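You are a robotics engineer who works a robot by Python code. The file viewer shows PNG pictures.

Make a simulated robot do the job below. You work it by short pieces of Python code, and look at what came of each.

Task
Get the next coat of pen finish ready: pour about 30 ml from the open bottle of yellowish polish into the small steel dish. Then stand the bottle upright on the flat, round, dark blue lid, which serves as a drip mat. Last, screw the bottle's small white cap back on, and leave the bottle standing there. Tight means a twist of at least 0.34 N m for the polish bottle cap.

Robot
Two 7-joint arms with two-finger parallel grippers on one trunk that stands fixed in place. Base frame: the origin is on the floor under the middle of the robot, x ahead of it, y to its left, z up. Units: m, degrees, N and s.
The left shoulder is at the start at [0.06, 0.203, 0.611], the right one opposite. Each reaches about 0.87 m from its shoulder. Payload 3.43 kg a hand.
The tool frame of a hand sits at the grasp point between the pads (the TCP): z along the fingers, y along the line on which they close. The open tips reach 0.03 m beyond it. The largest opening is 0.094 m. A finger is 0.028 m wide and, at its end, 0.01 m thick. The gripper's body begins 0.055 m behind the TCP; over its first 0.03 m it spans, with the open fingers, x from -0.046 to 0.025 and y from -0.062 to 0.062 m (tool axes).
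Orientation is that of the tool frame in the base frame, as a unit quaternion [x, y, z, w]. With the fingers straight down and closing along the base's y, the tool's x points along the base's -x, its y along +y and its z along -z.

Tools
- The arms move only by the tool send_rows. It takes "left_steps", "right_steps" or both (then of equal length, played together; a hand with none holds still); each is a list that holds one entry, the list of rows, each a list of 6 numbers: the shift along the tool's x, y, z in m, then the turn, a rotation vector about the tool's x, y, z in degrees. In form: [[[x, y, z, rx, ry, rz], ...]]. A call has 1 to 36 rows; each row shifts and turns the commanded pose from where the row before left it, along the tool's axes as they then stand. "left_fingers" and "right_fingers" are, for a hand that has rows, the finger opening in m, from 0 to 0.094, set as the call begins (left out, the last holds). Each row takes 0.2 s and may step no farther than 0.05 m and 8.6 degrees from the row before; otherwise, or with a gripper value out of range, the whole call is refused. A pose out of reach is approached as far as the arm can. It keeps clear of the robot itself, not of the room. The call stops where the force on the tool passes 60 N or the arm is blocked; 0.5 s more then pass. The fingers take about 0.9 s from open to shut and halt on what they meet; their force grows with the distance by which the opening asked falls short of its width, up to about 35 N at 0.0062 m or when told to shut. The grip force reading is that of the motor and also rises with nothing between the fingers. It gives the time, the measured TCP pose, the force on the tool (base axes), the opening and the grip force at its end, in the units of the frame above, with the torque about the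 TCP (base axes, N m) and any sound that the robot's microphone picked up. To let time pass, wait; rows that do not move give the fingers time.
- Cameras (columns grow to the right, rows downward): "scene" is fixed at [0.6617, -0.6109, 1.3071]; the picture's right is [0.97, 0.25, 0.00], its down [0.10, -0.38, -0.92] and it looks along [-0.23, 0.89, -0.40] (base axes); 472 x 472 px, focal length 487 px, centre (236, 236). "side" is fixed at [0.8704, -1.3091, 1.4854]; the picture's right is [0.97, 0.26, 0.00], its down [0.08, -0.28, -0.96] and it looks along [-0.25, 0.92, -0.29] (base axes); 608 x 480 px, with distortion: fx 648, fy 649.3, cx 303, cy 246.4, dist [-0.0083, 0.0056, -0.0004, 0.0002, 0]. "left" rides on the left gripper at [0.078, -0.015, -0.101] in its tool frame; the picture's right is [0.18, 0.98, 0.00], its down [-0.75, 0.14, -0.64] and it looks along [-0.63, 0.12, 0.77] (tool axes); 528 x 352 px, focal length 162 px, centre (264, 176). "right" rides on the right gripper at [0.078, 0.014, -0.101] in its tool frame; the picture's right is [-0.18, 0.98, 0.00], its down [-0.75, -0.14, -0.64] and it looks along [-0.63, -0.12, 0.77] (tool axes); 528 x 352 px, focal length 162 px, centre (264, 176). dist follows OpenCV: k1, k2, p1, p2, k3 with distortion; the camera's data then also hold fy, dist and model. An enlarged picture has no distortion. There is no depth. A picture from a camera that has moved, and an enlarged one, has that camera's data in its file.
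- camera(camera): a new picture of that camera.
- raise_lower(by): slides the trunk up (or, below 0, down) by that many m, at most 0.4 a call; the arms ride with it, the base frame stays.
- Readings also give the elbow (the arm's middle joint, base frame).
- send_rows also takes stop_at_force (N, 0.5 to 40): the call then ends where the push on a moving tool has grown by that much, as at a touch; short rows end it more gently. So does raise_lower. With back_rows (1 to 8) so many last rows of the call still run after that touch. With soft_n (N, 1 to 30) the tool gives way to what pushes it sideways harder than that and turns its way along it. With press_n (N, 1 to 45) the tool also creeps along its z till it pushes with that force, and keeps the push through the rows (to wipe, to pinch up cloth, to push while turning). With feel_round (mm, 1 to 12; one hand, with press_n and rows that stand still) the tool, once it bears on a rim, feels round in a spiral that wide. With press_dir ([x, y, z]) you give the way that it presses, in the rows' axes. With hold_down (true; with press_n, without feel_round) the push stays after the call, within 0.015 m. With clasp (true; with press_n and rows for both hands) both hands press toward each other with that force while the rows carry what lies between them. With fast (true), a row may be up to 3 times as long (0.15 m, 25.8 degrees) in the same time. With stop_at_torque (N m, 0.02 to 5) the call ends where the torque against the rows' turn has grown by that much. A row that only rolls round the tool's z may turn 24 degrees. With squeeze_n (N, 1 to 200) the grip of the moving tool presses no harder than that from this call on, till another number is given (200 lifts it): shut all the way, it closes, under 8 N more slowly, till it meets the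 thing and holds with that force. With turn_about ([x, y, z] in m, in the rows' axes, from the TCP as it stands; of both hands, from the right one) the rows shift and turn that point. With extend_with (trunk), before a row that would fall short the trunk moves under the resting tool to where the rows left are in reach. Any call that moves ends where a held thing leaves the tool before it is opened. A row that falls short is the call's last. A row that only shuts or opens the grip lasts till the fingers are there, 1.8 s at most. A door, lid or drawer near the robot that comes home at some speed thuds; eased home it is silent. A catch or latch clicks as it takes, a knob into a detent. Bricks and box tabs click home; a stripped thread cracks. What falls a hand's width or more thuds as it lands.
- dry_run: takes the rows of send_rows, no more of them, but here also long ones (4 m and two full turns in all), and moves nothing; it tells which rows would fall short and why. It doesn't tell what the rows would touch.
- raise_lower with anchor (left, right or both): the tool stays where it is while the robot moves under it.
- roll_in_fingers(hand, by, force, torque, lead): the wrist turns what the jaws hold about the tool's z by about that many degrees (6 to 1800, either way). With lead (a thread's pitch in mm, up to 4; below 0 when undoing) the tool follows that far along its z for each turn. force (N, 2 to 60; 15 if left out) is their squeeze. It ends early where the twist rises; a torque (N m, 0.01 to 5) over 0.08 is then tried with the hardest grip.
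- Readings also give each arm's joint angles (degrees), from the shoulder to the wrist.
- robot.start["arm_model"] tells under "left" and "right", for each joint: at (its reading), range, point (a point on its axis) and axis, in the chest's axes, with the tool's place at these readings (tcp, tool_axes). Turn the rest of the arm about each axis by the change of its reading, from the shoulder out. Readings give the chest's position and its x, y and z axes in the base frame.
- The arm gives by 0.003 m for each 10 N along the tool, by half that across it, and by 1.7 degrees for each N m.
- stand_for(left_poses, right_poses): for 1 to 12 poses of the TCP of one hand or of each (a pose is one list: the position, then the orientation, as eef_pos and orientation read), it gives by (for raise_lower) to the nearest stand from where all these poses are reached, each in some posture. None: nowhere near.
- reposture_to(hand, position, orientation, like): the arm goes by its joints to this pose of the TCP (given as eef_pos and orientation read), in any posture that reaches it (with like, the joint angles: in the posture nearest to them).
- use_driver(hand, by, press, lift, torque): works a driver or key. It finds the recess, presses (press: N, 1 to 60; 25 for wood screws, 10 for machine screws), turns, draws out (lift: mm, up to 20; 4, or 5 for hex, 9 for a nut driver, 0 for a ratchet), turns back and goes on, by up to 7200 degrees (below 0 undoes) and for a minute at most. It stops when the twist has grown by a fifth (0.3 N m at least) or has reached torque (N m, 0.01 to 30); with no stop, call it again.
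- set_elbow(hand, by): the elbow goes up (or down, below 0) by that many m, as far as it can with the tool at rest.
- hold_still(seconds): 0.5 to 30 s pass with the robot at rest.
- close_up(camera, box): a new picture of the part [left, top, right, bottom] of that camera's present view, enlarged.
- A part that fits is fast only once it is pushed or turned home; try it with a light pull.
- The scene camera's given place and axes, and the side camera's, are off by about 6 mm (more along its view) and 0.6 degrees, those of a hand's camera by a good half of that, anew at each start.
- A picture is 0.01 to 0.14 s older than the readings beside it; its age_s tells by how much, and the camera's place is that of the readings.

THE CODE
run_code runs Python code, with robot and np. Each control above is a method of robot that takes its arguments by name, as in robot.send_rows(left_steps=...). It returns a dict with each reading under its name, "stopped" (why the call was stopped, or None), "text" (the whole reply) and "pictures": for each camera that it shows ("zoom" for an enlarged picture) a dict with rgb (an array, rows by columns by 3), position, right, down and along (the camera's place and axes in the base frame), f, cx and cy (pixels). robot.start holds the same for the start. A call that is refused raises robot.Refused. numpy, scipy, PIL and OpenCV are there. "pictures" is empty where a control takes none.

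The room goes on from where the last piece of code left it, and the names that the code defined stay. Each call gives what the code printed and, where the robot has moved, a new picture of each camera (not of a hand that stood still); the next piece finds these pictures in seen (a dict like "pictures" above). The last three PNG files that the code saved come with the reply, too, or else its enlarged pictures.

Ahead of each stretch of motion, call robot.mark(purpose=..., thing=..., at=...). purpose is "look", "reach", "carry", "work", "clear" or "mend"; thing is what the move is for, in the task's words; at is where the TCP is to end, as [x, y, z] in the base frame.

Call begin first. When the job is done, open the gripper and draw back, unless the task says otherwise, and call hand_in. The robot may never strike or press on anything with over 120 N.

Request:
begin()

```text
The code runs in /workdir/runs/start0.
time_s: 0.0
left_eef_pos: [0.1508, 0.4748, 0.8866]
left_orientation: [-0.001, 1.0, -0.001, 0.0]
left_wrist_force: [0.3, -0.1, -0.3]
left_moment: [0.0, -0.02, -0.02]
left_finger_gap: 0.0942
left_gripper_force: 0.0
left_joint angles: [64.7, -25.6, 6.5, 78.4, -7.7, 109.3, -62.2]
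left_elbow: [0.0132, 0.2152, 0.953]
right_eef_pos: [0.4252, -0.2017, 0.8586]
right_orientation: [0.0, 1.0, -0.001, -0.001]
right_wrist_force: [0.7, 0.0, -0.1]
right_moment: [0.0, 0.0, 0.02]
right_finger_gap: 0.0941
right_gripper_force: 0.0
right_joint angles: [-21.7, 7.8, 1.7, 71.9, -19.4, 107.2, 18.6]
right_elbow: [0.1368, -0.2877, 0.937]
trunk travel left (down, up): [-0.166, 0.084]
chest position: [0.0051, 0.0029, 0.612]
chest axes: [[1.0, 0.0004, -0.0079], [-0.0005, 1.0, -0.0046], [0.0079, 0.0046, 1.0]]
at 0 s; pictures: scene, right, left, side
```

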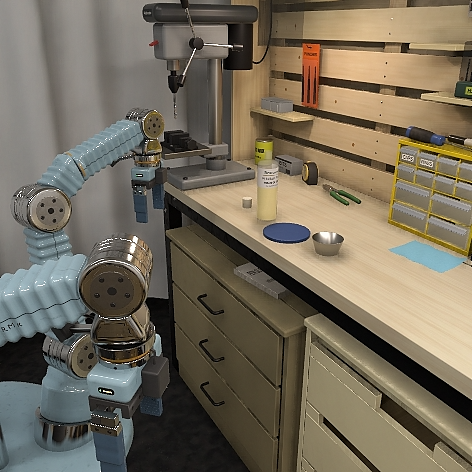

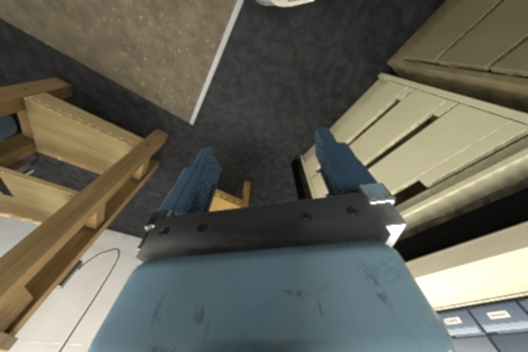

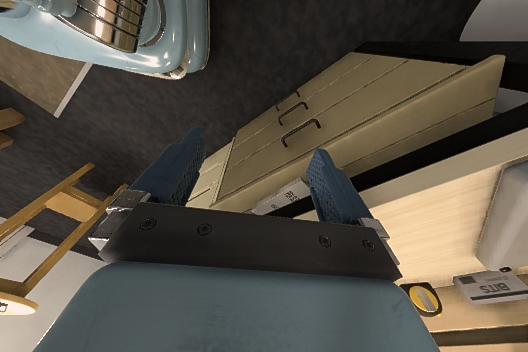

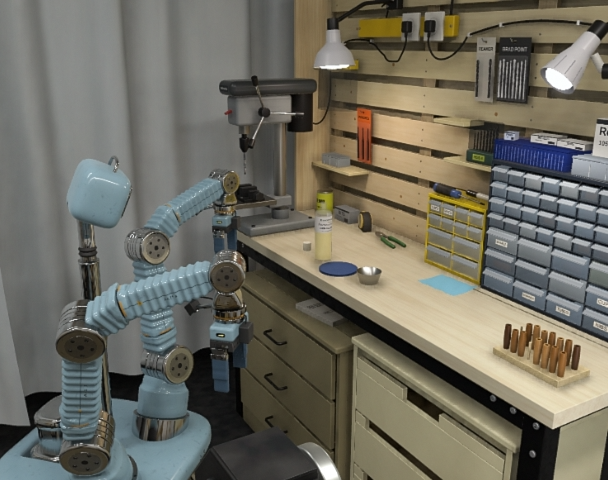

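```python
import json
print(robot.start.keys())
print(robot.start["arm_model"])
for k,p in robot.start['pictures'].items():
    print(k,{a:b for a,b in p.items() if a!='rgb'})
z1=robot.close_up(camera='scene',box=[230,140,360,270])
z2=robot.close_up(camera='side',box=[290,185,400,295])
print(z1['text'])
for z in (z1,z2):
    p=z['pictures']['zoom']; print(p['rgb'].shape,{a:b for a,b in p.items() if a!='rgb'})
```

```text
dict_keys(['stopped', 'text', 'time_s', 'left_eef_pos', 'left_orientation', 'left_wrist_force', 'left_moment', 'left_finger_gap', 'left_gripper_force', 'left_joint angles', 'left_elbow', 'right_eef_pos', 'right_orientation', 'right_wrist_force', 'right_moment', 'right_finger_gap', 'right_gripper_force', 'right_joint angles', 'right_elbow', 'trunk travel left (down, up)', 'chest position', 'chest axes', 'pictures', 'arm_model'])
{'left': {'at': [64.68, -25.64, 6.46, 78.42, -7.73, 109.3, -62.19], 'range': [[-129.0, 129.0], [-84.0, 118.0], [-147.0, 147.0], [2.0, 147.0], [-164.0, 164.0], [-115.0, 115.0], [-172.0, 172.0]], 'point': [[0.0564, 0.1452, -0.1511], [0.0552, 0.2, 0.0012], [0.0353, 0.1935, 0.102], [0.0067, 0.2099, 0.3428], [0.0404, 0.2857, 0.4116], [0.1341, 0.465, 0.4856], [0.1352, 0.4655, 0.4157]], 'axis': [[-0.0074, 0.3386, 0.9409], [-0.9028, 0.4024, -0.1519], [0.1927, 0.0628, -0.9793], [-0.8538, 0.5027, -0.1358], [-0.4352, -0.8321, -0.3439], [-0.8845, 0.4666, -0.0096], [-0.0152, -0.0082, 0.9999]], 'slides': [False, False, False, False, False, False, False], 'tcp': [0.1372, 0.4666, 0.2807], 'tool_axes': [[-0.9999, 0.0001, -0.0152], [0.0, 1.0, 0.0082], [0.0152, 0.0082, -0.9999]]}, 'right': {'at': [-21.71, 7.76, 1.67, 71.9, -19.44, 107.16, 18.65], 'range': [[-129.0, 129.0], [-84.0, 118.0], [-147.0, 147.0], [2.0, 147.0], [-164.0, 164.0], [-115.0, 115.0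], [-172.0, 172.0]], 'point': [[0.0564, -0.1494, -0.1525], [0.0552, -0.2056, -0.0007], [0.0674, -0.2362, 0.0969], [0.1289, -0.2925, 0.3251], [0.214, -0.2768, 0.3893], [0.4081, -0.2115, 0.4563], [0.4091, -0.2109, 0.3863]], 'axis': [[0.0074, 0.3472, -0.9378], [-0.3724, 0.8713, 0.3197], [0.118, -0.2972, 0.9475], [-0.3992, 0.8595, 0.3193], [0.9009, 0.3029, 0.3108], [-0.3197, 0.9475, 0.0032], [0.0146, 0.0083, -0.9999]], 'slides': [False, False, False, False, False, False, False], 'tcp': [0.4111, -0.2098, 0.2513], 'tool_axes': [[-0.9999, 0.0001, -0.0146], [0.0, 1.0, 0.0083], [0.0146, 0.0083, -0.9999]]}}
scene {'position': array([ 0.6617, -0.6109,  1.3071]), 'right': array([0.9681, 0.2506, 0.    ]), 'down': array([ 0.099 , -0.3825, -0.9186]), 'along': array([-0.2302,  0.8893, -0.3951]), 'f': 487.4, 'cx': 236.0, 'cy': 236.0, 'age_s': 0.038}
right {'position': array([ 0.3465, -0.1893,  0.9596]), 'right': array([ 1.831e-01,  9.831e-01, -2.000e-04]), 'down': array([ 0.7549, -0.1405,  0.6406]), 'along': array([ 0.6298, -0.1175, -0.7679]), 'f': 161.9, 'cx': 264.0, 'cy': 176.0, 'age_s': 0.046}
left {'position': array([0.0752, 0.4603, 0.9886]), 'right': array([-1.833e-01,  9.830e-01, -1.000e-04]), 'down': array([0.7546, 0.1407, 0.6409]), 'along': array([ 0.6301,  0.1174, -0.7677]), 'f': 161.9, 'cx': 264.0, 'cy': 176.0, 'age_s': 0.046}
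side {'position': array([ 0.8704, -1.3091,  1.4854]), 'right': array([0.9653, 0.2613, 0.    ]), 'down': array([ 0.0771, -0.2847, -0.9555]), 'along': array([-0.2497,  0.9223, -0.2949]), 'f': 648.0, 'cx': 303.0, 'cy': 246.4, 'fy': 649.3, 'dist': array([-0.0083,  0.0056, -0.0004,  0.0002,  0.    ]), 'model': 'radial', 'age_s': 0.038}
3.63 times; it has an f, cx and cy of its own
(472, 472, 3) {'position': array([ 0.6617, -0.6109,  1.3071]), 'right': array([0.9681, 0.2506, 0.    ]), 'down': array([ 0.099 , -0.3825, -0.9186]), 'along': array([-0.2302,  0.8893, -0.3951]), 'f': 1769.8, 'cx': 21.8, 'cy': 348.6, 'age_s': 0.038}
(480, 608, 3) {'position': array([ 0.8704, -1.3091,  1.4854]), 'right': array([0.9653, 0.2613, 0.    ]), 'down': array([ 0.0771, -0.2847, -0.9555]), 'along': array([-0.2497,  0.9223, -0.2949]), 'f': 2833.0, 'cx': 120.4, 'cy': 267.7, 'age_s': 0.038}
at 0 s; pictures: 002_zoom.png, 003_zoom.png
```

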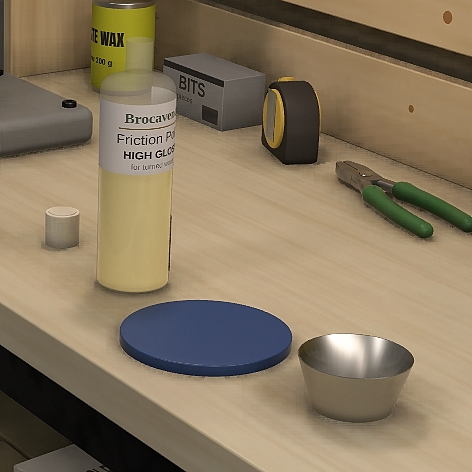

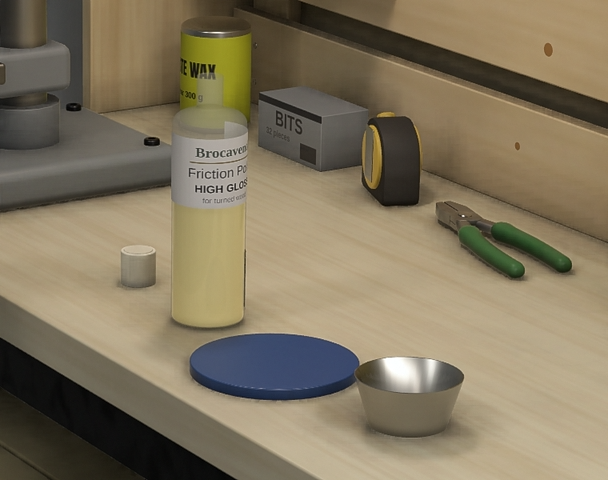

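```python
from PIL import Image, ImageDraw
import cv2
def ray(p,u,v):
    fy=p.get('fy',p['f'])
    d=p['right']*(u-p['cx'])/p['f']+p['down']*(v-p['cy'])/fy+p['along']
    return np.array(p['position']),d/np.linalg.norm(d)
def proj(p,X):
    X=np.atleast_2d(X)-p['position']; fy=p.get('fy',p['f'])
    z=X@p['along']
    return np.stack([p['cx']+p['f']*(X@p['right'])/z,p['cy']+fy*(X@p['down'])/z],-1)
def tri(rs):
    A=np.zeros((3,3));b=np.zeros(3)
    for o,d in rs:
        M=np.eye(3)-np.outer(d,d);A+=M;b+=M@o
    X=np.linalg.solve(A,b)
    return X,[np.linalg.norm(np.cross(X-o,d)) for o,d in rs]
def onz(p,u,v,z):
    o,d=ray(p,u,v);return o+d*(z-o[2])/d[2]
Z1=z1['pictures']['zoom'];Z2=z2['pictures']['zoom']
for n,a,b in [('captop',(62,211),(138.5,250)),('lidtop',(206,332.5),(274.5,361)),('dishtop',(356,356),(410,375)),('bottle bottom',(132,280),(208,316)),('hole',(447,17),(548,49)),('hole2',(411,108),(517,146)),('screw',(69,102),(152,139))]:
    print(n,tri([ray(Z1,*a),ray(Z2,*b)]))
z3=robot.close_up(camera='scene',box=[228,145,308,225])
z4=robot.close_up(camera='side',box=[285,188,365,268])
z5=robot.close_up(camera='scene',box=[260,195,348,283])
```

```text
captop (array([0.43706859, 0.34260176, 0.97160564]), [np.float64(0.0024656737797936067), np.float64(0.002465673779793401)])
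lidtop (array([0.52663575, 0.33360481, 0.90833276]), [np.float64(0.001521969167443533), np.float64(0.0015219691674434354)])
dishtop (array([0.61548678, 0.30657682, 0.91544313]), [np.float64(0.00021912054559881648), np.float64(0.00021912054559874492)])
bottle bottom (array([0.47404447, 0.3753066 , 0.92031909]), [np.float64(0.0017336703833656848), np.float64(0.0017336703833654586)])
hole (array([0.6396644 , 0.75749602, 1.0145594 ]), [np.float64(0.006133991466752212), np.float64(0.006133991466752403)])
hole2 (array([0.62028578, 0.74650184, 0.94352441]), [np.float64(0.004406655694918519), np.float64(0.004406655694918162)])
screw (array([0.44938505, 0.3166633 , 1.04784512]), [np.float64(0.0018330056158868885), np.float64(0.0018330056158869415)])
at 0 s; pictures: 004_zoom.png, 005_zoom.png, 006_zoom.png
```

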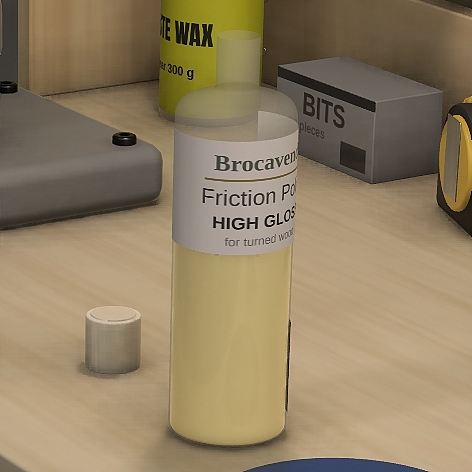

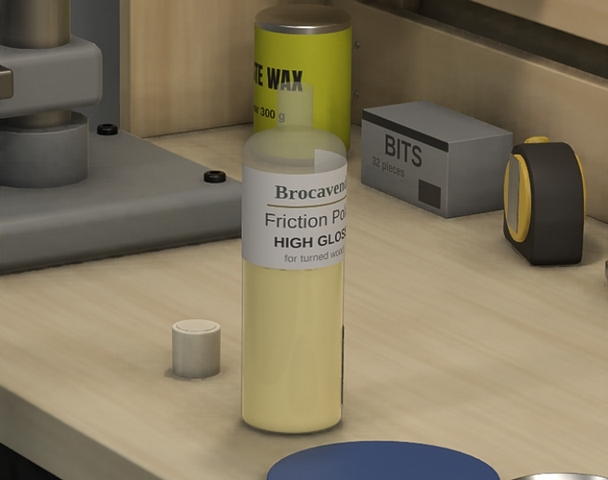

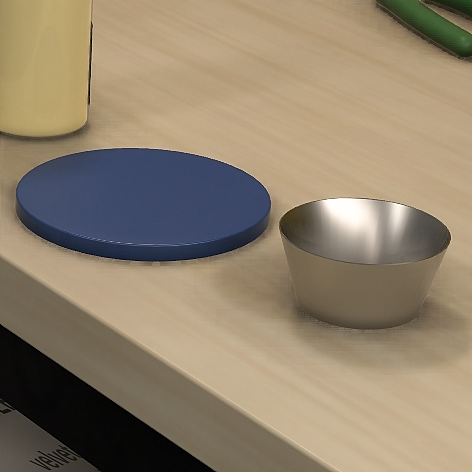

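```python
Z3=z3['pictures']['zoom'];Z4=z4['pictures']['zoom'];Z5=z5['pictures']['zoom']
def cu(c,box): return robot.close_up(camera=c,box=box)['pictures']['zoom']
L1=cu('left',[390,250,528,342])
S6=cu('scene',[245,125,335,215])
L2=cu('left',[300,30,528,330])
```

```text
at 0 s; pictures: 007_zoom.png, 008_zoom.png, 009_zoom.png
```

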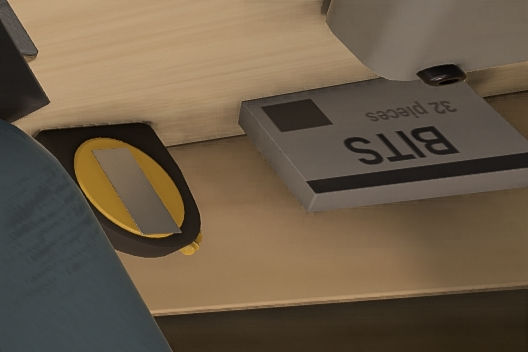

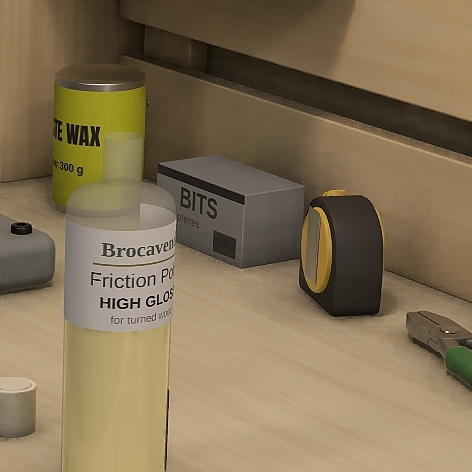

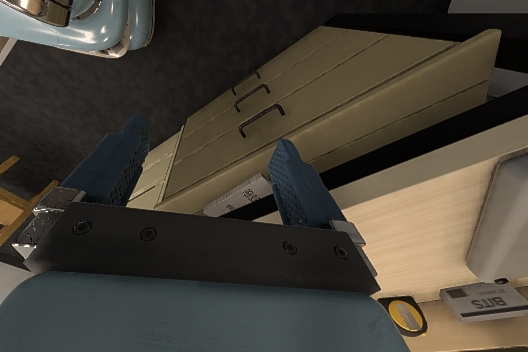

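```python
for n,l,s,sp,d in [('corner',(243,101),(242,267),S6,(445,217)),('sq',(297,116),(224,244),S6,(429,194)),('top',(316,194),(245,197),S6,(448,137)),('screw',(441,76),(124,137),Z3,(215,175))]:
    print(n,tri([ray(L1,*l),ray(sp,*s)]),tri([ray(L1,*l),ray(Z4,*d)]))
for z in (0.85,0.86,0.87,0.88,0.89):
    print(z,'cap',onz(Z3,112,364,z).round(3),onz(Z4,196,369,z).round(3),'bot',onz(Z3,227,423,z).round(3),onz(Z4,292,420,z).round(3),'lid',onz(Z1,206,332.5,z+.008).round(3),onz(Z2,274.5,361,z+.008).round(3),'dish',onz(Z1,356,356,z+.03).round(3),onz(Z2,410,375,z+.03).round(3))
st=robot.start
print(proj(st['pictures']['scene'],np.array([st['left_eef_pos'],st['right_eef_pos']])),proj(st['pictures']['side'],np.array([st['left_eef_pos'],st['right_eef_pos']])))
A1=cu('scene',[105,145,190,230]);A2=cu('side',[185,180,270,265]);A3=cu('side',[185,315,270,400])
```

```text
corner (array([0.43769544, 1.0157411 , 0.83437007]), [np.float64(0.002408009233303336), np.float64(0.0024080092333035037)]) (array([0.4227566 , 0.99451347, 0.84627348]), [np.float64(0.0034816132576607314), np.float64(0.003481613257660613)])
sq (array([0.42338516, 1.02718435, 0.84638299]), [np.float64(0.0029148958840904916), np.float64(0.002914895884090464)]) (array([0.40992915, 1.00715183, 0.85741222]), [np.float64(0.0030244577102564825), np.float64(0.003024457710256546)])
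top (array([0.43758011, 1.01352722, 0.88335478]), [np.float64(0.0036191524556964715), np.float64(0.0036191524556967473)]) (array([0.42371518, 0.99554572, 0.89555907]), [np.float64(0.005184485542555855), np.float64(0.005184485542556163)])
screw (array([0.3050712 , 0.94105934, 0.87204663]), [np.float64(0.00203830680059883), np.float64(0.002038306800598732)]) (array([0.29416894, 0.92023897, 0.88290919]), [np.float64(0.0037146201038266297), np.float64(0.0037146201038267103)])
0.85 cap [0.373 0.624 0.85 ] [0.354 0.648 0.85 ] bot [0.44  0.562 0.85 ] [0.425 0.575 0.85 ] lid [0.51  0.456 0.858] [0.496 0.473 0.858] dish [0.611 0.39  0.88 ] [0.6   0.406 0.88 ]
0.86 cap [0.38  0.597 0.86 ] [0.362 0.618 0.86 ] bot [0.445 0.536 0.86 ] [0.432 0.546 0.86 ] lid [0.514 0.432 0.868] [0.502 0.445 0.868] dish [0.613 0.367 0.89 ] [0.604 0.378 0.89 ]
0.87 cap [0.386 0.57  0.87 ] [0.37  0.587 0.87 ] bot [0.45 0.51 0.87] [0.439 0.516 0.87 ] lid [0.517 0.409 0.878] [0.508 0.416 0.878] dish [0.614 0.343 0.9  ] [0.609 0.35  0.9  ]
0.88 cap [0.392 0.543 0.88 ] [0.379 0.556 0.88 ] bot [0.455 0.485 0.88 ] [0.446 0.487 0.88 ] lid [0.52  0.385 0.888] [0.514 0.388 0.888] dish [0.615 0.32  0.91 ] [0.613 0.321 0.91 ]
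0.89 cap [0.399 0.516 0.89 ] [0.387 0.525 0.89 ] bot [0.46  0.459 0.89 ] [0.453 0.457 0.89 ] lid [0.524 0.361 0.898] [0.52  0.36  0.898] dish [0.616 0.296 0.92 ] [0.617 0.293 0.92 ]
[[149.18143703 204.94868839]
 [132.54489219 425.91951782]] [[229.02477899 249.25336483]
 [233.94442291 369.27727247]]
at 0 s; pictures: 010_zoom.png, 011_zoom.png, 012_zoom.png
```

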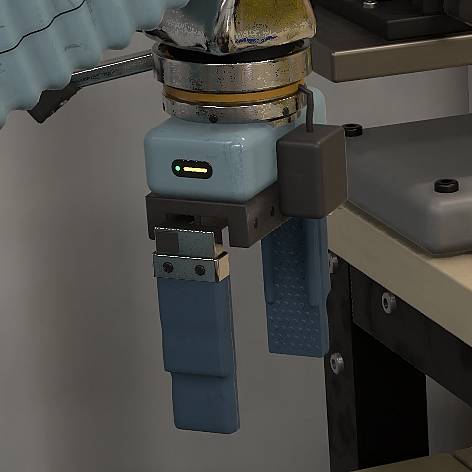

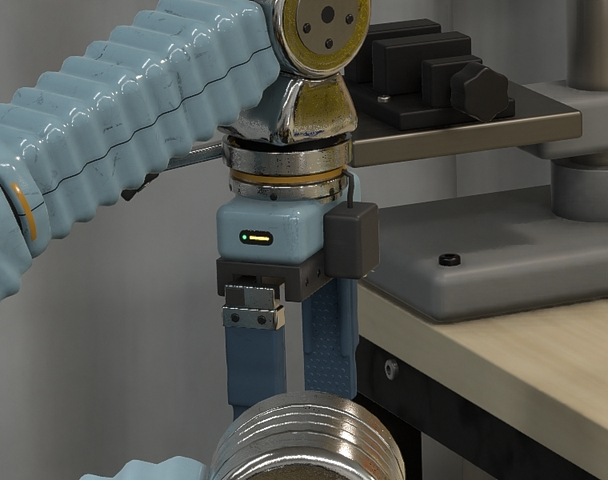

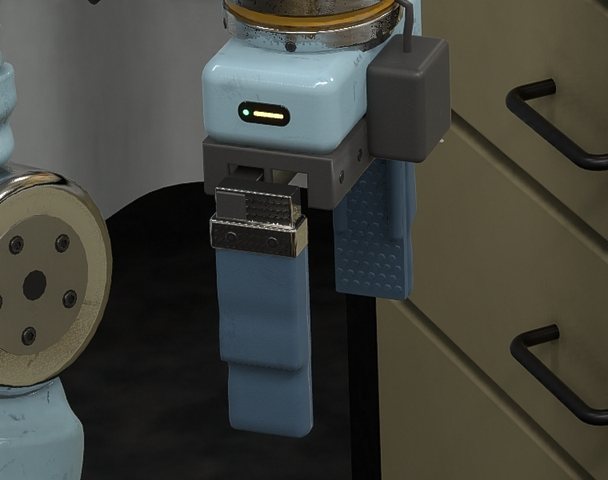

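```python
from scipy.spatial.transform import Rotation as Rot
def pose(r,h): return np.array(r[h+'_eef_pos']),Rot.from_quat(r[h+'_orientation']).as_matrix()
for nm,P,h in (('A1',A1,'left'),('A2',A2,'left'),('A3',A3,'right')):
    p,R=pose(st,h)
    print(nm,proj(P,np.array([p+R@[0,-.057,.03],p+R@[0,.047,.03]])))
A4=cu('scene',[70,362,180,472])
p,R=pose(st,'right');print(proj(A4,np.array([p+R@[0,-.057,.03],p+R@[0,.047,.03]])))
A5=cu('scene',[160,215,340,415]);A6=cu('side',[235,255,400,420])
```

```text
A1 [[197.99483809 437.53905045]
 [289.35309401 360.06764225]]
A2 [[275.58093549 475.2647688 ]
 [345.02266231 418.05425412]]
A3 [[284.21688995 458.31148666]
 [388.17974858 320.41501849]]
[[183.34576784 516.44799639]
 [342.73804751 238.15902019]]
at 0 s; pictures: 013_zoom.png, 014_zoom.png, 015_zoom.png
```

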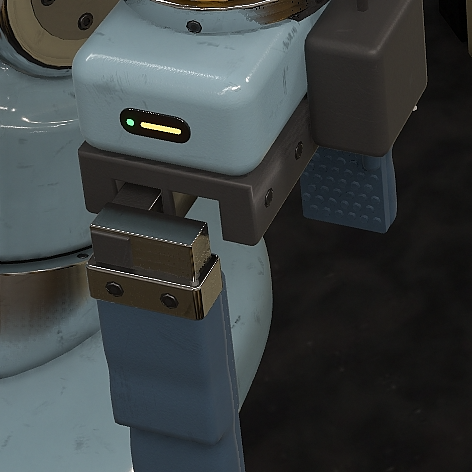

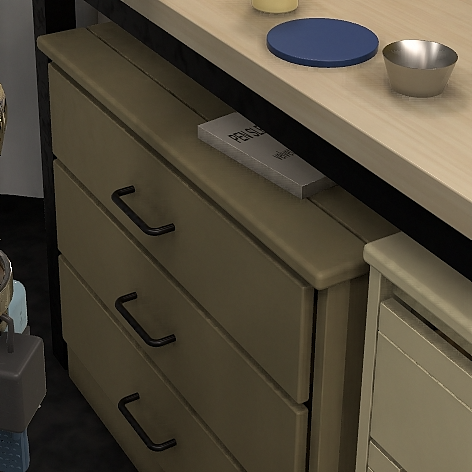

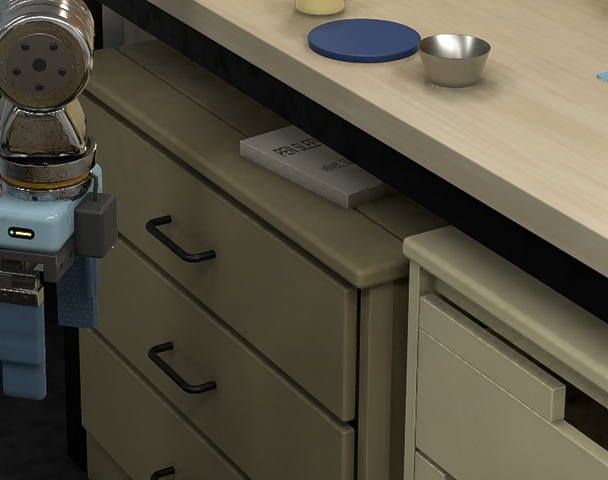

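```python
L3=cu('left',[205,85,405,218]);R1=cu('right',[300,40,528,192]);R2=cu('right',[378,200,528,352])
```

```text
at 0 s; pictures: 016_zoom.png, 017_zoom.png, 018_zoom.png
```

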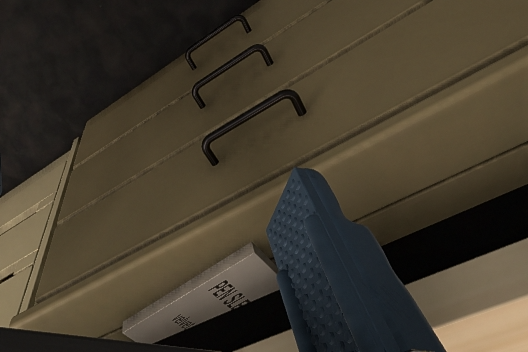

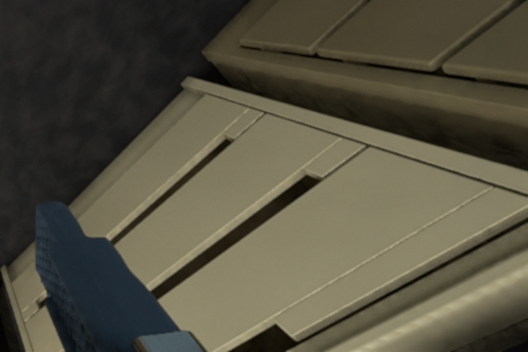

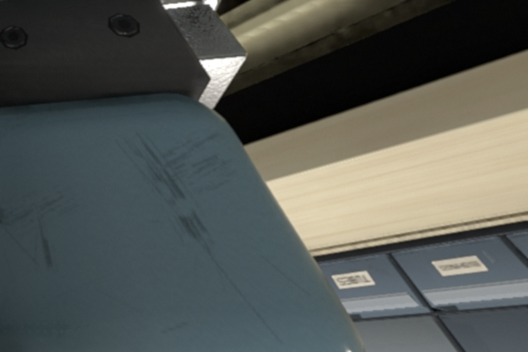

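```python
from scipy.optimize import least_squares
CAMS=['scene','side','left','right']
corr={c:np.zeros(6) for c in CAMS}
def cam(P,c,x=None):
    x=corr[c] if x is None else x
    B=np.stack([P['right'],P['down'],P['along']],1)
    B2=B@Rot.from_rotvec(x[3:]).as_matrix()
    Q=dict(P);Q['position']=P['position']+B@x[:3];Q['right'],Q['down'],Q['along']=B2.T
    return Q
pl,Rl=pose(st,'left');pr,Rr=pose(st,'right')
known=[(A1,'scene',(205,432),pl+Rl@[0,-.057,.03]),(A1,'scene',(296,355),pl+Rl@[0,.047,.03]),(A2,'side',(329,394),pl+Rl@[0,.047,.03]),
(A3,'side',(268,434),pr+Rr@[0,-.057,.03]),(A3,'side',(371,297),pr+Rr@[0,.047,.03]),(A4,'scene',(345,225),pr+Rr@[0,.047,.03])]
tracks={
'h1f':[(A5,'scene',(132,189)),(A6,'side',(168,219)),(L3,'left',(302,113))],
'h1n':[(A5,'scene',(172,228)),(A6,'side',(212,254)),(L3,'left',(215,163))],
'h2f':[(A5,'scene',(134,296)),(A6,'side',(170,346)),(L3,'left',(269,64))],
'h2n':[(A5,'scene',(173,338)),(A6,'side',(213,385)),(L3,'left',(202,107))],
'h3f':[(A5,'scene',(137,396)),(A6,'side',(171,470)),(L3,'left',(248,31))],
'bxf':[(A5,'scene',(198,126)),(A6,'side',(240,142)),(L3,'left',(255,251))],
'bxn':[(A5,'scene',(301,186)),(A6,'side',(347,196)),(L3,'left',(122,332))],
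'corner':[(L1,'left',(243,101)),(S6,'scene',(242,267)),(Z4,'side',(445,217))],
'sq':[(L1,'left',(297,116)),(S6,'scene',(224,244)),(Z4,'side',(429,194))],
'screw':[(L1,'left',(441,76)),(Z3,'scene',(124,137)),(Z4,'side',(215,175))],
'captop':[(Z3,'scene',(112.5,314)),(Z4,'side',(196,326))],
'lidtop':[(Z1,'scene',(206,332.5)),(Z2,'side',(274.5,361))],
'dishtop':[(Z1,'scene',(356,356)),(Z2,'side',(410,375))],
'necktop':[(Z3,'scene',(239,36)),(Z4,'side',(297,89))],
'hole':[(Z1,'scene',(447,17)),(Z2,'side',(548,49))],
'hole2':[(Z1,'scene',(411,108)),(Z2,'side',(517,146))],
}
def bundle(verbose=True):
    names=list(tracks)
    X0=[tri([ray(cam(P,c),*uv) for P,c,uv in tracks[n]])[0] for n in names]
    x0=np.concatenate([corr[c] for c in CAMS]+X0)
    def res(x):
        cs={c:x[6*i:6*i+6] for i,c in enumerate(CAMS)};r=[]
        for c in CAMS:
            k=1 if c in('scene','side') else .55
            r+=list(cs[c]/(k*np.array([.004,.004,.007,.007,.007,.007])))
        for P,c,uv,X in known:
            Q=cam(P,c,cs[c]);d=(X-Q['position'])@Q['along']
            r+=list((proj(Q,X)[0]-uv)/Q['f']*d/.0012)
        for i,n in enumerate(names):
            X=x[24+3*i:27+3*i]
            for P,c,uv in tracks[n]:
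                r+=list((proj(cam(P,c,cs[c]),X)[0]-uv)/1.5)
        return np.array(r)
    s=least_squares(res,x0,loss='soft_l1',f_scale=2)
    C=np.linalg.inv(s.jac.T@s.jac);sd=np.sqrt(np.diag(C))
    for i,c in enumerate(CAMS):
        corr[c]=s.x[6*i:6*i+6]
        if verbose: print(c,(corr[c][:3]*1000).round(1),np.degrees(corr[c][3:]).round(2))
    out={}
    for i,n in enumerate(names):
        out[n]=s.x[24+3*i:27+3*i]
        if verbose: print(n,out[n].round(4),(sd[24+3*i:27+3*i]*1000).round(1),[ (proj(cam(P,c),out[n])[0]-uv).round(1).tolist() for P,c,uv in tracks[n]])
    if verbose: print('known',[(proj(cam(P,c),X)[0]-uv).round(1).tolist() for P,c,uv,X in known],s.cost)
    return out
pts=bundle()
```

```text
scene [-0.1  4.4 -0.1] [ 0.11 -0.13 -0.25]
side [-0.3 -0.2 -4.7] [-0.32  0.27 -0.11]
left [-0.8 -2.2  2.4] [ 0.18 -0.13 -0.02]
right [-0.  0.  0.] [0. 0. 0.]
h1f [0.2351 0.6522 0.5317] [1.8 3.4 2.6] [[0.3, -0.1], [0.1, -0.2], [-0.1, -0.4]]
h1n [0.3128 0.5744 0.5316] [1.8 3.3 2.5] [[0.3, -0.6], [0.2, 0.2], [-0.2, -0.5]]
h2f [0.2356 0.6499 0.3631] [2.2 4.  3.3] [[0.7, -0.1], [-0.5, 0.0], [-0.1, -0.1]]
h2n [0.3133 0.5728 0.3639] [2.1 3.9 3.2] [[0.2, 0.1], [-0.2, -0.1], [0.0, -0.0]]
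h3f [0.2354 0.649  0.1906] [2.6 4.6 4.2] [[-0.1, 0.1], [-0.3, 0.0], [0.2, 0.6]]
bxf [0.3364 0.6093 0.6592] [1.6 3.1 2.2] [[-0.2, 0.3], [0.1, -0.2], [0.1, 0.1]]
bxn [0.4864 0.4937 0.6609] [1.6 3.3 2.3] [[0.5, 0.7], [-0.2, -1.0], [-0.1, -0.5]]
corner [0.4333 1.0076 0.8334] [1.5 4.9 2.3] [[0.2, 0.6], [-1.2, 0.0], [1.1, 0.7]]
sq [0.4196 1.0203 0.8448] [1.5 5.  2.3] [[-0.3, -0.6], [-0.0, -0.5], [0.1, -0.5]]
screw [0.3021 0.9338 0.8705] [1.4 4.4 2. ] [[0.0, 0.0], [0.3, -0.0], [-0.3, 0.1]]
captop [0.3592 0.669  0.8567] [ 8.  32.2 10.9] [[0.0, -0.0], [-0.0, 0.0]]
lidtop [0.5031 0.4876 0.8427] [ 3.4 18.8  7.4] [[-0.0, 0.0], [0.0, -0.0]]
dishtop [0.6076 0.4173 0.8666] [ 1.8 13.5  5.5] [[-0.0, 0.0], [0.0, -0.0]]
necktop [0.4312 0.5955 1.0131] [ 6.9 32.7  8. ] [[0.2, 1.1], [-0.2, -1.4]]
hole [0.6328 0.921  0.9728] [ 2.2 22.   5.4] [[-0.1, -0.6], [0.1, 0.5]]
hole2 [0.6094 0.9399 0.8861] [ 2.5 23.9  6.8] [[-0.0, 0.0], [0.0, -0.0]]
known [[-0.2, -1.5], [0.4, -0.8], [-0.4, 3.3], [-0.2, 0.1], [0.4, 0.2], [-0.9, 1.4]] 7.19470864523405
at 0 s; pictures: none, as the robot has not moved
```

```python
zt=0.833
def circ(c,r,n=200):
    t=np.linspace(0,2*np.pi,n);return np.array(c)+r*np.stack([np.cos(t),np.sin(t),0*t],1)
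def bbox(Q,c,r):
    uv=proj(Q,circ(c,r,720));return np.array([uv[:,0].min(),uv[:,1].min(),uv[:,0].max(),uv[:,1].max()])
def fitc(Q,bb,z=None,xy=None,x0=None):
    bb=np.array(bb,float);m=~np.isnan(bb)
    if z is not None:
        c0=onz(Q,np.nanmean(bb[[0,2]]),np.nanmean(bb[[1,3]]),z)
        s=least_squares(lambda x:(bbox(Q,[x[0],x[1],z],x[2])-bb)[m],[c0[0],c0[1],.02],x_scale=.01);return np.array([s.x[0],s.x[1],z]).round(4),round(s.x[2],4),s.fun.round(1)
    s=least_squares(lambda x:(bbox(Q,[xy[0],xy[1],x[0]],x[1])-bb)[m],[.9,.02],x_scale=.01);return round(s.x[0],4),round(s.x[1],4),s.fun.round(1)
N=np.nan
Q3=cam(Z3,'scene');Q5=cam(Z5,'scene');Q4=cam(Z4,'side');Q2=cam(Z2,'side')
b=fitc(Q3,[168,N,287,447],z=zt);print('bottle',b, fitc(Q4,[242,N,343,434],z=zt))
print('neck top',fitc(Q3,[217,30,262,N],xy=b[0]))
print('label bottom',fitc(Q3,[172,N,293,257],xy=b[0]))
print('label top',fitc(Q3,[174,N,298,143],xy=b[0]))
c=fitc(Q3,[85,N,140,375],z=zt);print('cap',c,fitc(Q3,[85,305,141,325],xy=c[0]),fitc(Q4,[172,N,220,378],z=zt))
for h in (.006,.008,.01):
    l=fitc(Q5,[15.5,148,271,246],z=zt+h);print('lid',l,bbox(Q5,l[0]-[0,0,h],l[1]))
for h in (.03,.033,.036):
    d=fitc(Q5,[279,198,451,265],z=zt+h);print('dish',d,fitc(Q5,[297,N,421,329],xy=d[0]))
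B1=cu('scene',[250,152,290,192]);B2=cu('side',[303,197,343,237]);B3=cu('scene',[232,188,262,218])
```

```text
bottle (array([0.4308, 0.5971, 0.833 ]), np.float64(0.0272), array([-0., -0.,  0.])) (array([0.4308, 0.5971, 0.833 ]), np.float64(0.0268), array([ 0., -0., -0.]))
neck top (np.float64(1.0135), np.float64(0.0097), array([-0.4, -0. , -0.4]))
label bottom (np.float64(0.9219), np.float64(0.0269), array([0.6, 0.6, 0. ]))
label top (np.float64(0.9731), np.float64(0.0271), array([0.4, 0.4, 0. ]))
cap (array([0.3612, 0.6617, 0.833 ]), np.float64(0.0133), array([-0.,  0.,  0.])) (np.float64(0.8588), np.float64(0.0136), array([-0.2,  0.9,  0.4, -0.9])) (array([0.3609, 0.6627, 0.833 ]), np.float64(0.0132), array([0., 0., 0.]))
lid (array([0.5013, 0.4979, 0.839 ]), np.float64(0.0587), array([-0.,  0.,  0., -0.])) [ 15.15853609 159.57430053 270.17194279 258.38488139]
lid (array([0.502 , 0.4931, 0.841 ]), np.float64(0.0584), array([-0.,  0.,  0., -0.])) [ 15.16030381 163.52715957 269.80070066 262.55585971]
lid (array([0.5027, 0.4883, 0.843 ]), np.float64(0.0582), array([-0.,  0.,  0., -0.])) [ 14.94466353 167.43154956 269.64784525 266.8504105 ]
dish (array([0.607 , 0.4261, 0.863 ]), np.float64(0.0359), array([ 0.1, -0.2, -0.1,  0.1])) (np.float64(0.8292), np.float64(0.0263), array([-0.2, -0.2, -0. ]))
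dish (array([0.6074, 0.419 , 0.866 ]), np.float64(0.0357), array([ 0.1, -0.2, -0.1,  0.1])) (np.float64(0.8325), np.float64(0.0261), array([-0.2, -0.2, -0. ]))
dish (array([0.6077, 0.4119, 0.869 ]), np.float64(0.0354), array([ 0.1, -0.2, -0.1,  0.1])) (np.float64(0.8357), np.float64(0.0259), array([-0.4, -0.3, -0.1]))
at 0 s; pictures: 019_zoom.png, 020_zoom.png, 021_zoom.png
```

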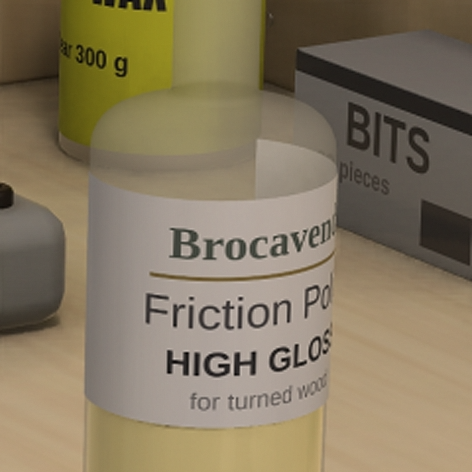

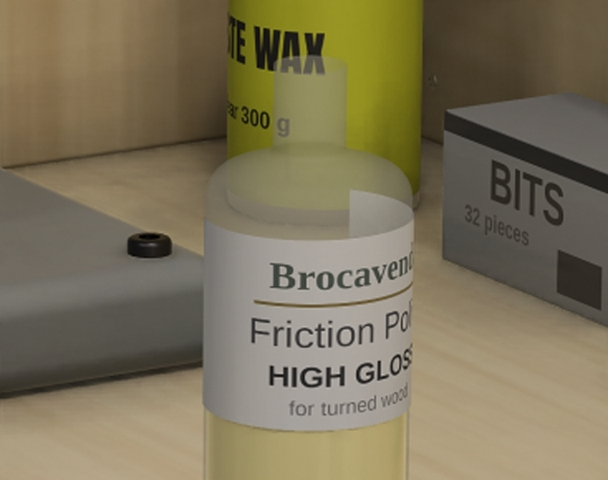

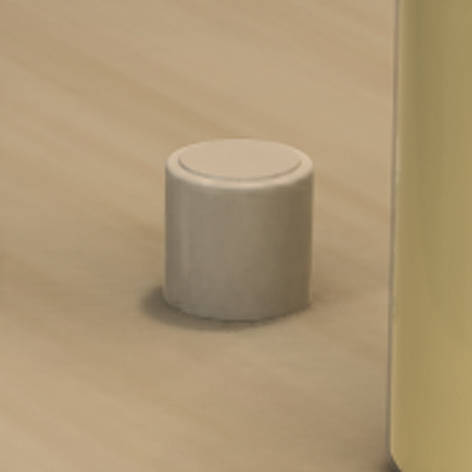

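```python
AM=st['arm_model']
CH_R=np.array(st['chest axes']).T;CH_P=np.array(st['chest position'])
def fk(h,q,dz=0):
    m=AM[h];T=np.eye(4);P=[]
    for i in range(7):
        a=np.array(m['axis'][i]);a/=np.linalg.norm(a);p=np.array(m['point'][i])
        P.append(T[:3,:3]@p+T[:3,3])
        R=Rot.from_rotvec(a*np.radians(q[i]-m['at'][i])).as_matrix()
        M=np.eye(4);M[:3,:3]=R;M[:3,3]=p-R@p;T=T@M
    tcp=T[:3,:3]@m['tcp']+T[:3,3];Rt=T[:3,:3]@np.array(m['tool_axes']).T
    o=CH_P+[0,0,dz]
    return o+CH_R@tcp,CH_R@Rt,o+np.array(P)@CH_R.T
print(fk('left',st['left_joint angles'])[0],fk('right',st['right_joint angles'])[0])
for q4 in (2,10,15,20,40,80,120,147):
    q=list(AM['left']['at']);q[3]=q4;P=fk('left',q)[2];print(q4,np.linalg.norm(P[5]-P[1]).round(3),end='; ')
def ori(az,pitch=0,roll=0):
    a,p=np.radians([az,pitch])
    z=np.array([np.cos(a)*np.cos(p),np.sin(a)*np.cos(p),-np.sin(p)]);x=np.array([np.cos(a)*np.sin(p),np.sin(a)*np.sin(p),np.cos(p)])
    return np.stack([x,np.cross(z,x),z],1)@Rot.from_euler('z',roll,degrees=True).as_matrix()
def dirv(az): return np.array([np.cos(np.radians(az)),np.sin(np.radians(az)),0])
def P7(p,R): return [float(v) for v in list(p)+list(Rot.from_matrix(R).as_quat())]
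bot=np.array([.431,.597,zt]);cap=np.array([.361,.662,zt]);lid=np.array([.502,.493,zt+.0075]);dish=np.array([.6074,.418,zt])
print()
for az in (50,57,65):
  for back in (0,.01,.02):
    print(az,back,robot.stand_for(right_poses=[P7(lid+[0,0,.055]-back*dirv(az),ori(az))])['text'])
print('top',robot.stand_for(left_poses=[P7(lid+[0,0,.19],ori(33,90))])['text'])
for pit in (20,30,40):
  for az in (90,70,-10,-30,-45):
    print(pit,az,robot.stand_for(left_poses=[P7(lid+[0,0,.187]-.014*dirv(az),ori(az,pit))])['text'])
QS=cam(st['pictures']['scene'],'scene')
print('edge',onz(Q5,0,256,zt),onz(Q5,335,472,zt),onz(cam(A5,'scene'),472,212,zt),onz(cam(A1,'scene'),330,229,zt))
print('drill base',onz(cam(A1,'scene'),435,257,zt),onz(Q3,160,203,zt))
```

```text
[0.1446187  0.47092472 0.88939783] [ 0.41824078 -0.20524943  0.86083258]
2 0.661; 10 0.664; 15 0.664; 20 0.663; 40 0.645; 80 0.553; 120 0.394; 147 0.259; 
50 0 by: None
50 0.01 by: None
50 0.02 by: None
57 0 by: None
57 0.01 by: None
57 0.02 by: None
65 0 by: None
65 0.01 by: None
65 0.02 by: None
top by: None
20 90 by: None
20 70 by: 0.0
20 -10 by: None
20 -30 by: None
20 -45 by: None
30 90 by: None
30 70 by: None
30 -10 by: None
30 -30 by: None
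30 -45 by: None
40 90 by: None
40 70 by: None
40 -10 by: None
40 -30 by: None
40 -45 by: None
edge [0.44958279 0.42581493 0.833     ] [0.61221883 0.26405241 0.833     ] [0.66941897 0.19295375 0.833     ] [0.05879928 0.78326725 0.833     ]
drill base [0.13571981 0.7499369  0.833     ] [0.32323627 0.9353037  0.833     ]
at 0 s; pictures: scene, side
```

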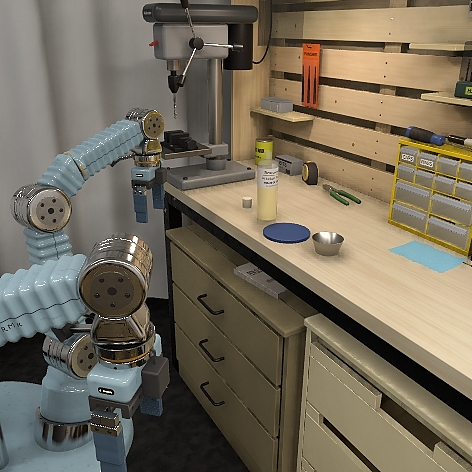

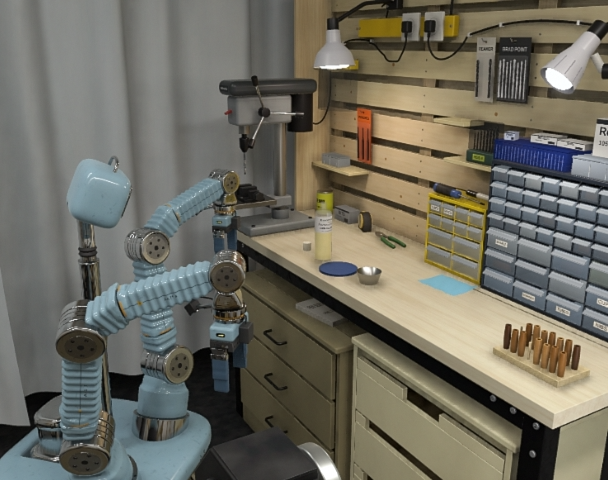

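```python
CH_R=Rl@np.linalg.inv(np.array(AM['left']['tool_axes']).T);CH_R=Rot.from_matrix(CH_R).as_matrix()
print(fk('left',st['left_joint angles'])[0],fk('right',st['right_joint angles'])[0])
_AX={h:np.array(AM[h]['axis'])/np.linalg.norm(AM[h]['axis'],axis=1)[:,None] for h in AM};_PT={h:np.array(AM[h]['point']) for h in AM}
def skew(a): return np.array([[0,-a[2],a[1]],[a[2],0,-a[0]],[-a[1],a[0],0]])
_K={h:[skew(a) for a in _AX[h]] for h in AM}
def fkj(h,q,dz=0):
    m=AM[h];R=CH_R.copy();t=CH_P+[0,0,dz];P=[];A=[]
    for i in range(7):
        p=_PT[h][i];P.append(R@p+t);A.append(R@_AX[h][i])
        th=np.radians(q[i]-m['at'][i]);K=_K[h][i];Ri=np.eye(3)+np.sin(th)*K+(1-np.cos(th))*K@K
        t=t+R@(p-Ri@p);R=R@Ri
    tcp=R@m['tcp']+t;P=np.array(P);A=np.array(A)
    J=np.vstack([np.cross(A,tcp-P).T,A.T])
    return tcp,R@np.array(m['tool_axes']).T,P,J
def ik(h,p,R,q0,dz=0,marg=2,it=80):
    lo,hi=np.array(AM[h]['range']).T;lo=lo+marg;hi=hi-marg;q=np.clip(np.array(q0,float),lo,hi);W=np.array([1,1,1,.3,.3,.3])
    for k in range(it):
        t,Rt,P,J=fkj(h,q,dz)
        e=np.r_[p-t,Rot.from_matrix(R@Rt.T).as_rotvec()]*W
        if np.linalg.norm(e)<2e-4:break
        Jw=J*W[:,None]
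        for _ in range(2):
            dq=np.degrees(Jw.T@np.linalg.solve(Jw@Jw.T+1e-4*np.eye(6),e))
            bl=((q<=lo)&(dq<0))|((q>=hi)&(dq>0))
            if not bl.any():break
            Jw=Jw*(~bl)
        q=np.clip(q+dq*min(1,15/max(np.abs(dq).max(),1e-9)),lo,hi)
    return q,np.linalg.norm(e),P
rng=np.random.default_rng(0)
def ikm(h,p,R,dz,n=12):
    lo,hi=np.array(AM[h]['range']).T;best=None
    for i in range(n):
        s=ik(h,p,R,AM[h]['at'] if i==0 else rng.uniform(lo,hi),dz)
        if best is None or s[1]<best[1]:best=s
        if s[1]<5e-4:break
    return best
np.set_printoptions(suppress=True,linewidth=160,precision=4)
for dz in (0,.084):
  for az in (50,57,65):
    for back in (0,.015):
        s=ikm('right',lid+[0,0,.055]-back*dirv(az),ori(az),dz);print('R',dz,az,back,s[0].round(0),round(s[1],4))
for pit in (20,30):
  for az in (90,70,40,10,-10,-30):
    s=ikm('left',lid+[0,0,.187]-.014*dirv(az),ori(az,pit),.084);print('L',pit,az,s[0].round(0),round(s[1],4),s[2][3].round(2))
```

```text
[0.14589338 0.47269351 0.88573359] [ 0.42035854 -0.20318425  0.85896199]
R 0 50 0 [-73.  84. -96.  22.  90.  22. 170.] 0.0204
R 0 50 0.015 [ 122.  -76. -141.   16.   92.  -25.   40.] 0.0061
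R 0 57 0 [ -71.   86. -102.   23.  -66.  -26.  -26.] 0.0215
R 0 57 0.015 [-56.  78.  55.  13.  99. -23.  17.] 0.0026
R 0 65 0 [ -60.   84. -127.    6.  -36.  -28.  -27.] 0.0217
R 0 65 0.015 [-51.  83.  99.  16.  76. -27.  -2.] 0.0059
R 0.084 50 0 [-56.  74.  21.  34.  68. -19.  83.] 0.0
R 0.084 50 0.015 [-51.  70.  31.  45.  53. -25.  91.] 0.0
R 0.084 57 0 [-53.  73.  24.  36.  67. -11.  81.] 0.0001
R 0.084 57 0.015 [-46.  71.  40.  46.  49. -19.  85.] 0.0
R 0.084 65 0 [-56.  72.   5.  35.  69.   5.  95.] 0.0001
R 0.084 65 0.015 [-44.  70.  37.  45.  59.  -7.  78.] 0.0001
L 20 90 [  15.   20.   36.   62. -106.  106. -102.] 0.0 [0.21 0.33 0.98]
L 20 70 [  56.   13.   79.   79. -103.   92. -105.] 0.0 [0.14 0.37 0.99]
L 20 40 [  42.  -13.   32.   90.  -58.   37. -132.] 0.0001 [0.04 0.28 1.03]
L 20 10 [ -54.  -24.  -45.   86.  -50.   41. -170.] 0.0001 [0.01 0.42 0.96]
L 20 -10 [ 27.  -5.  -7.  74.  41.  56. 116.] 0.0 [0.06 0.33 1.02]
L 20 -30 [ 35.   8.  -8.  54.  54.  83. 107.] 0.0001 [0.13 0.37 0.99]
L 30 90 [  11.   23.   34.   50.  -99.  108. -107.] 0.0 [0.22 0.32 0.98]
L 30 70 [  46.   16.   74.   69.  -97.   97. -112.] 0.0001 [0.16 0.37 0.98]
L 30 40 [  41.   -8.   34.   80.  -48.   51. -143.] 0.0001 [0.06 0.3  1.03]
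L 30 10 [ -72.  -25.  -52.   76.  -55.   60. -170.] 0.0001 [0.05 0.43 0.95]
L 30 -10 [ 36.  -1.   5.  64.  28.  65. 128.] 0.0 [0.09 0.34 1.01]
L 30 -30 [ 37.  13.   0.  41.  40.  90. 116.] 0.0 [0.15 0.38 0.98]
at 0 s; pictures: none, as the robot has not moved
```

```python
def rowto(p0,R0,p1,R1): return [float(v) for v in list(R0.T@(p1-p0))+list(Rot.from_matrix(R0.T@R1).as_rotvec(degrees=True))]
for az in (57,):
 for hh in (.055,.10):
  for back in (0,.01,.02,.04,.06):
    print(az,hh,back,robot.stand_for(right_poses=[P7(lid+[0,0,hh]-back*dirv(az),ori(az,0,180))])['text'], ikm('right',lid+[0,0,hh]-back*dirv(az),ori(az,0,180),.084)[:2])
for pit in (35,):
  for az in (90,70,40,10,-10,-30):
    print(pit,az,robot.stand_for(left_poses=[P7(lid+[0,0,.187]-.014*dirv(az),ori(az,pit,180))])['text'],ikm('left',lid+[0,0,.187]-.014*dirv(az),ori(az,pit,180),.084)[:2])
print(robot.dry_run(right_steps=[[rowto(pr,Rr,lid+[0,0,.10]-.01*dirv(57),ori(57,0,180))]])['text'])
print(robot.dry_run(left_steps=[[rowto(pl,Rl,lid+[0,0,.187]-.014*dirv(70),ori(70,35,180))]])['text'])
C1=cu('scene',[90,135,175,220])
print(proj(cam(C1,'scene'),np.array([pl+Rl@[.078,-.015,-.101]])))
```

```text
57 0.055 0 by: None (array([-66.9475,  72.9346, -25.2931,  36.4744, -66.2009,  -3.5636,  78.8974]), np.float64(0.00015519754859661))
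57 0.055 0.01 by: None (array([-72.5432,  72.0968, -38.9913,  43.3653, -50.6954,  -9.1832,  75.2094]), np.float64(2.73486510855704e-05))
57 0.055 0.02 by: None (array([-76.1015,  71.1432, -45.0412,  49.0441, -43.6278, -12.6792,  72.862 ]), np.float64(1.2182216739196678e-05))
57 0.055 0.04 by: None (array([-81.4982,  69.3954, -51.8565,  58.3852, -36.5317, -17.827 ,  70.2978]), np.float64(2.1167080936633937e-05))
57 0.055 0.06 by: 0.0 (array([-85.7637,  67.6893, -55.8355,  66.1559, -32.7947, -21.7143,  68.4316]), np.float64(3.5970233970991847e-06))
57 0.1 0 by: None (array([ 124.312 ,  -81.2287, -131.2015,   12.642 ,  102.0025,  -19.1591, -160.1022]), np.float64(0.0009525180139080153))
57 0.1 0.01 by: None (array([-56.9316,  70.4551,  13.3162,  30.9078, -67.8443,   9.994 ,  45.6344]), np.float64(0.00012175290276245504))
57 0.1 0.02 by: None (array([-60.7686,  65.823 ,  -1.1379,  39.1251, -72.8489,   4.6977,  63.7528]), np.float64(7.707998714035737e-05))
57 0.1 0.04 by: None (array([-74.417 ,  63.5431, -35.3982,  50.6497, -57.1961,  -8.3857,  76.0313]), np.float64(0.00016016494762745415))
57 0.1 0.06 by: None (array([-80.7312,  61.9529, -45.4687,  59.4094, -47.3506, -13.9433,  72.9   ]), np.float64(5.630772240634217e-05))
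35 90 by: None (array([ -25.0695,   59.4264, -143.9833,   43.3204,   45.8564,   89.9216,   29.1383]), np.float64(0.0001471688091810758))
35 70 by: None (array([123.4492, -37.5216,  72.9807,  62.8225,  -5.6892,  63.1857,  34.9884]), np.float64(4.746595237660513e-06))
35 40 by: None (array([ 96.8209, -21.1913,  63.9465,  74.416 ,  -6.5075,  49.0924,  10.3265]), np.float64(1.2006044626267249e-05))
35 10 by: None (array([ 64.3701,  -7.476 ,  37.9843,  70.0982,   7.5671,  54.6504, -25.5168]), np.float64(2.1847843700678246e-05))
35 -10 by: None (array([ 54.7576,   1.4004,  27.0625,  57.8751,  19.5546,  70.0958, -46.5073]), np.float64(2.241818088778855e-05))
35 -30 by: None (array([ 46.2602,  17.391 ,  22.9037,  31.3519,  22.532 ,  93.9428, -56.1653]), np.float64(2.329925878313892e-05))
right hand would fall short: row 1 (row 1: the arm is stretched; short by 0.046 m and 7.0 degrees; no clear posture reaches the last pose from here; with extend_with the robot looks for a place from which the rows are in reach)
every row is in reach
[[146.3773 164.6199]]
at 0 s; pictures: scene, side, 066_zoom.png
```

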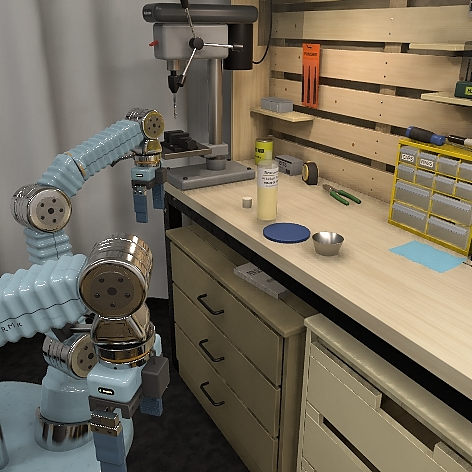

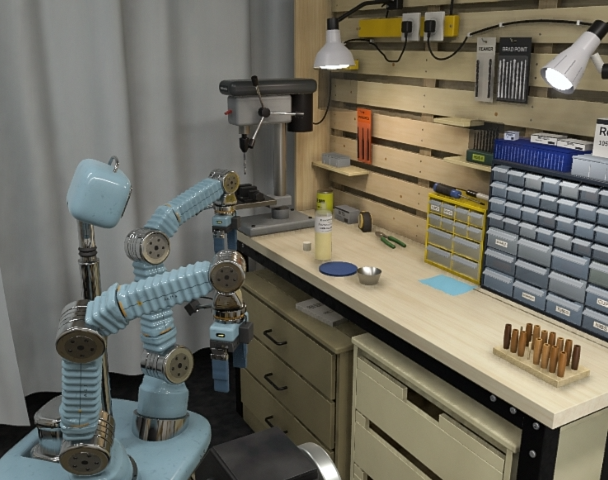

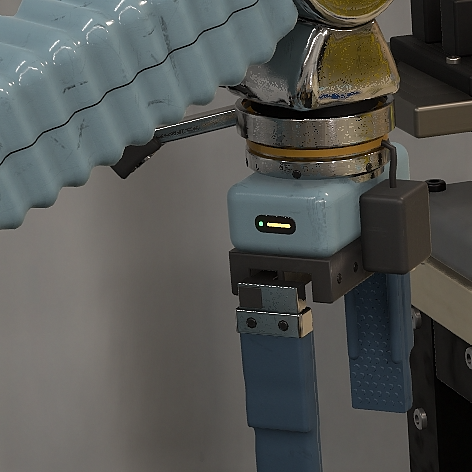

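```python
AZ=45
g_bot=bot+[0,0,.112]-.005*dirv(AZ)
robot.mark(purpose='reach',thing='polish bottle',at=[float(v) for v in g_bot])
r=robot.raise_lower(by=0.083)
print(r['text'])
pr,Rr=pose(r,'right');pl2,Rl2=pose(r,'left')
for hh in (.06,.1):
  for back in (0,.01,.02,.03):
    print(hh,back,robot.dry_run(right_steps=[[rowto(pr,Rr,lid+[0,0,hh]-back*dirv(57),ori(57,0,180))]])['text'])
```

```text
time_s: 1.6
left_eef_pos: [0.1511, 0.4753, 0.969]
left_orientation: [-0.001, 1.0, -0.001, -0.001]
left_wrist_force: [-0.2, 0.1, -0.9]
left_moment: [0.01, 0.03, 0.0]
left_finger_gap: 0.0942
left_gripper_force: 0.0
left_joint angles: [64.8, -25.7, 6.4, 78.5, -7.7, 109.3, -62.2]
left_elbow: [0.0156, 0.2122, 1.0339]
right_eef_pos: [0.4251, -0.2017, 0.9415]
right_orientation: [0.0, 1.0, -0.001, -0.001]
right_wrist_force: [-0.5, 0.7, -1.2]
right_moment: [0.01, 0.01, 0.01]
right_finger_gap: 0.0941
right_gripper_force: 0.0
right_joint angles: [-21.7, 7.8, 1.6, 71.8, -19.5, 107.3, 18.5]
right_elbow: [0.1347, -0.2877, 1.0185]
trunk travel left (down, up): [-0.249, 0.001]
chest position: [0.0051, 0.0029, 0.695]
chest axes: [[1.0, -0.0001, -0.0076], [0.0001, 1.0, -0.0049], [0.0076, 0.0049, 1.0]]
0.06 0 every row is in reach
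0.06 0.01 every row is in reach
0.06 0.02 every row is in reach
0.06 0.03 every row is in reach
0.1 0 every row is in reach
0.1 0.01 every row is in reach
0.1 0.02 every row is in reach
0.1 0.03 every row is in reach
at 2 s; pictures: scene, right, left, side
```

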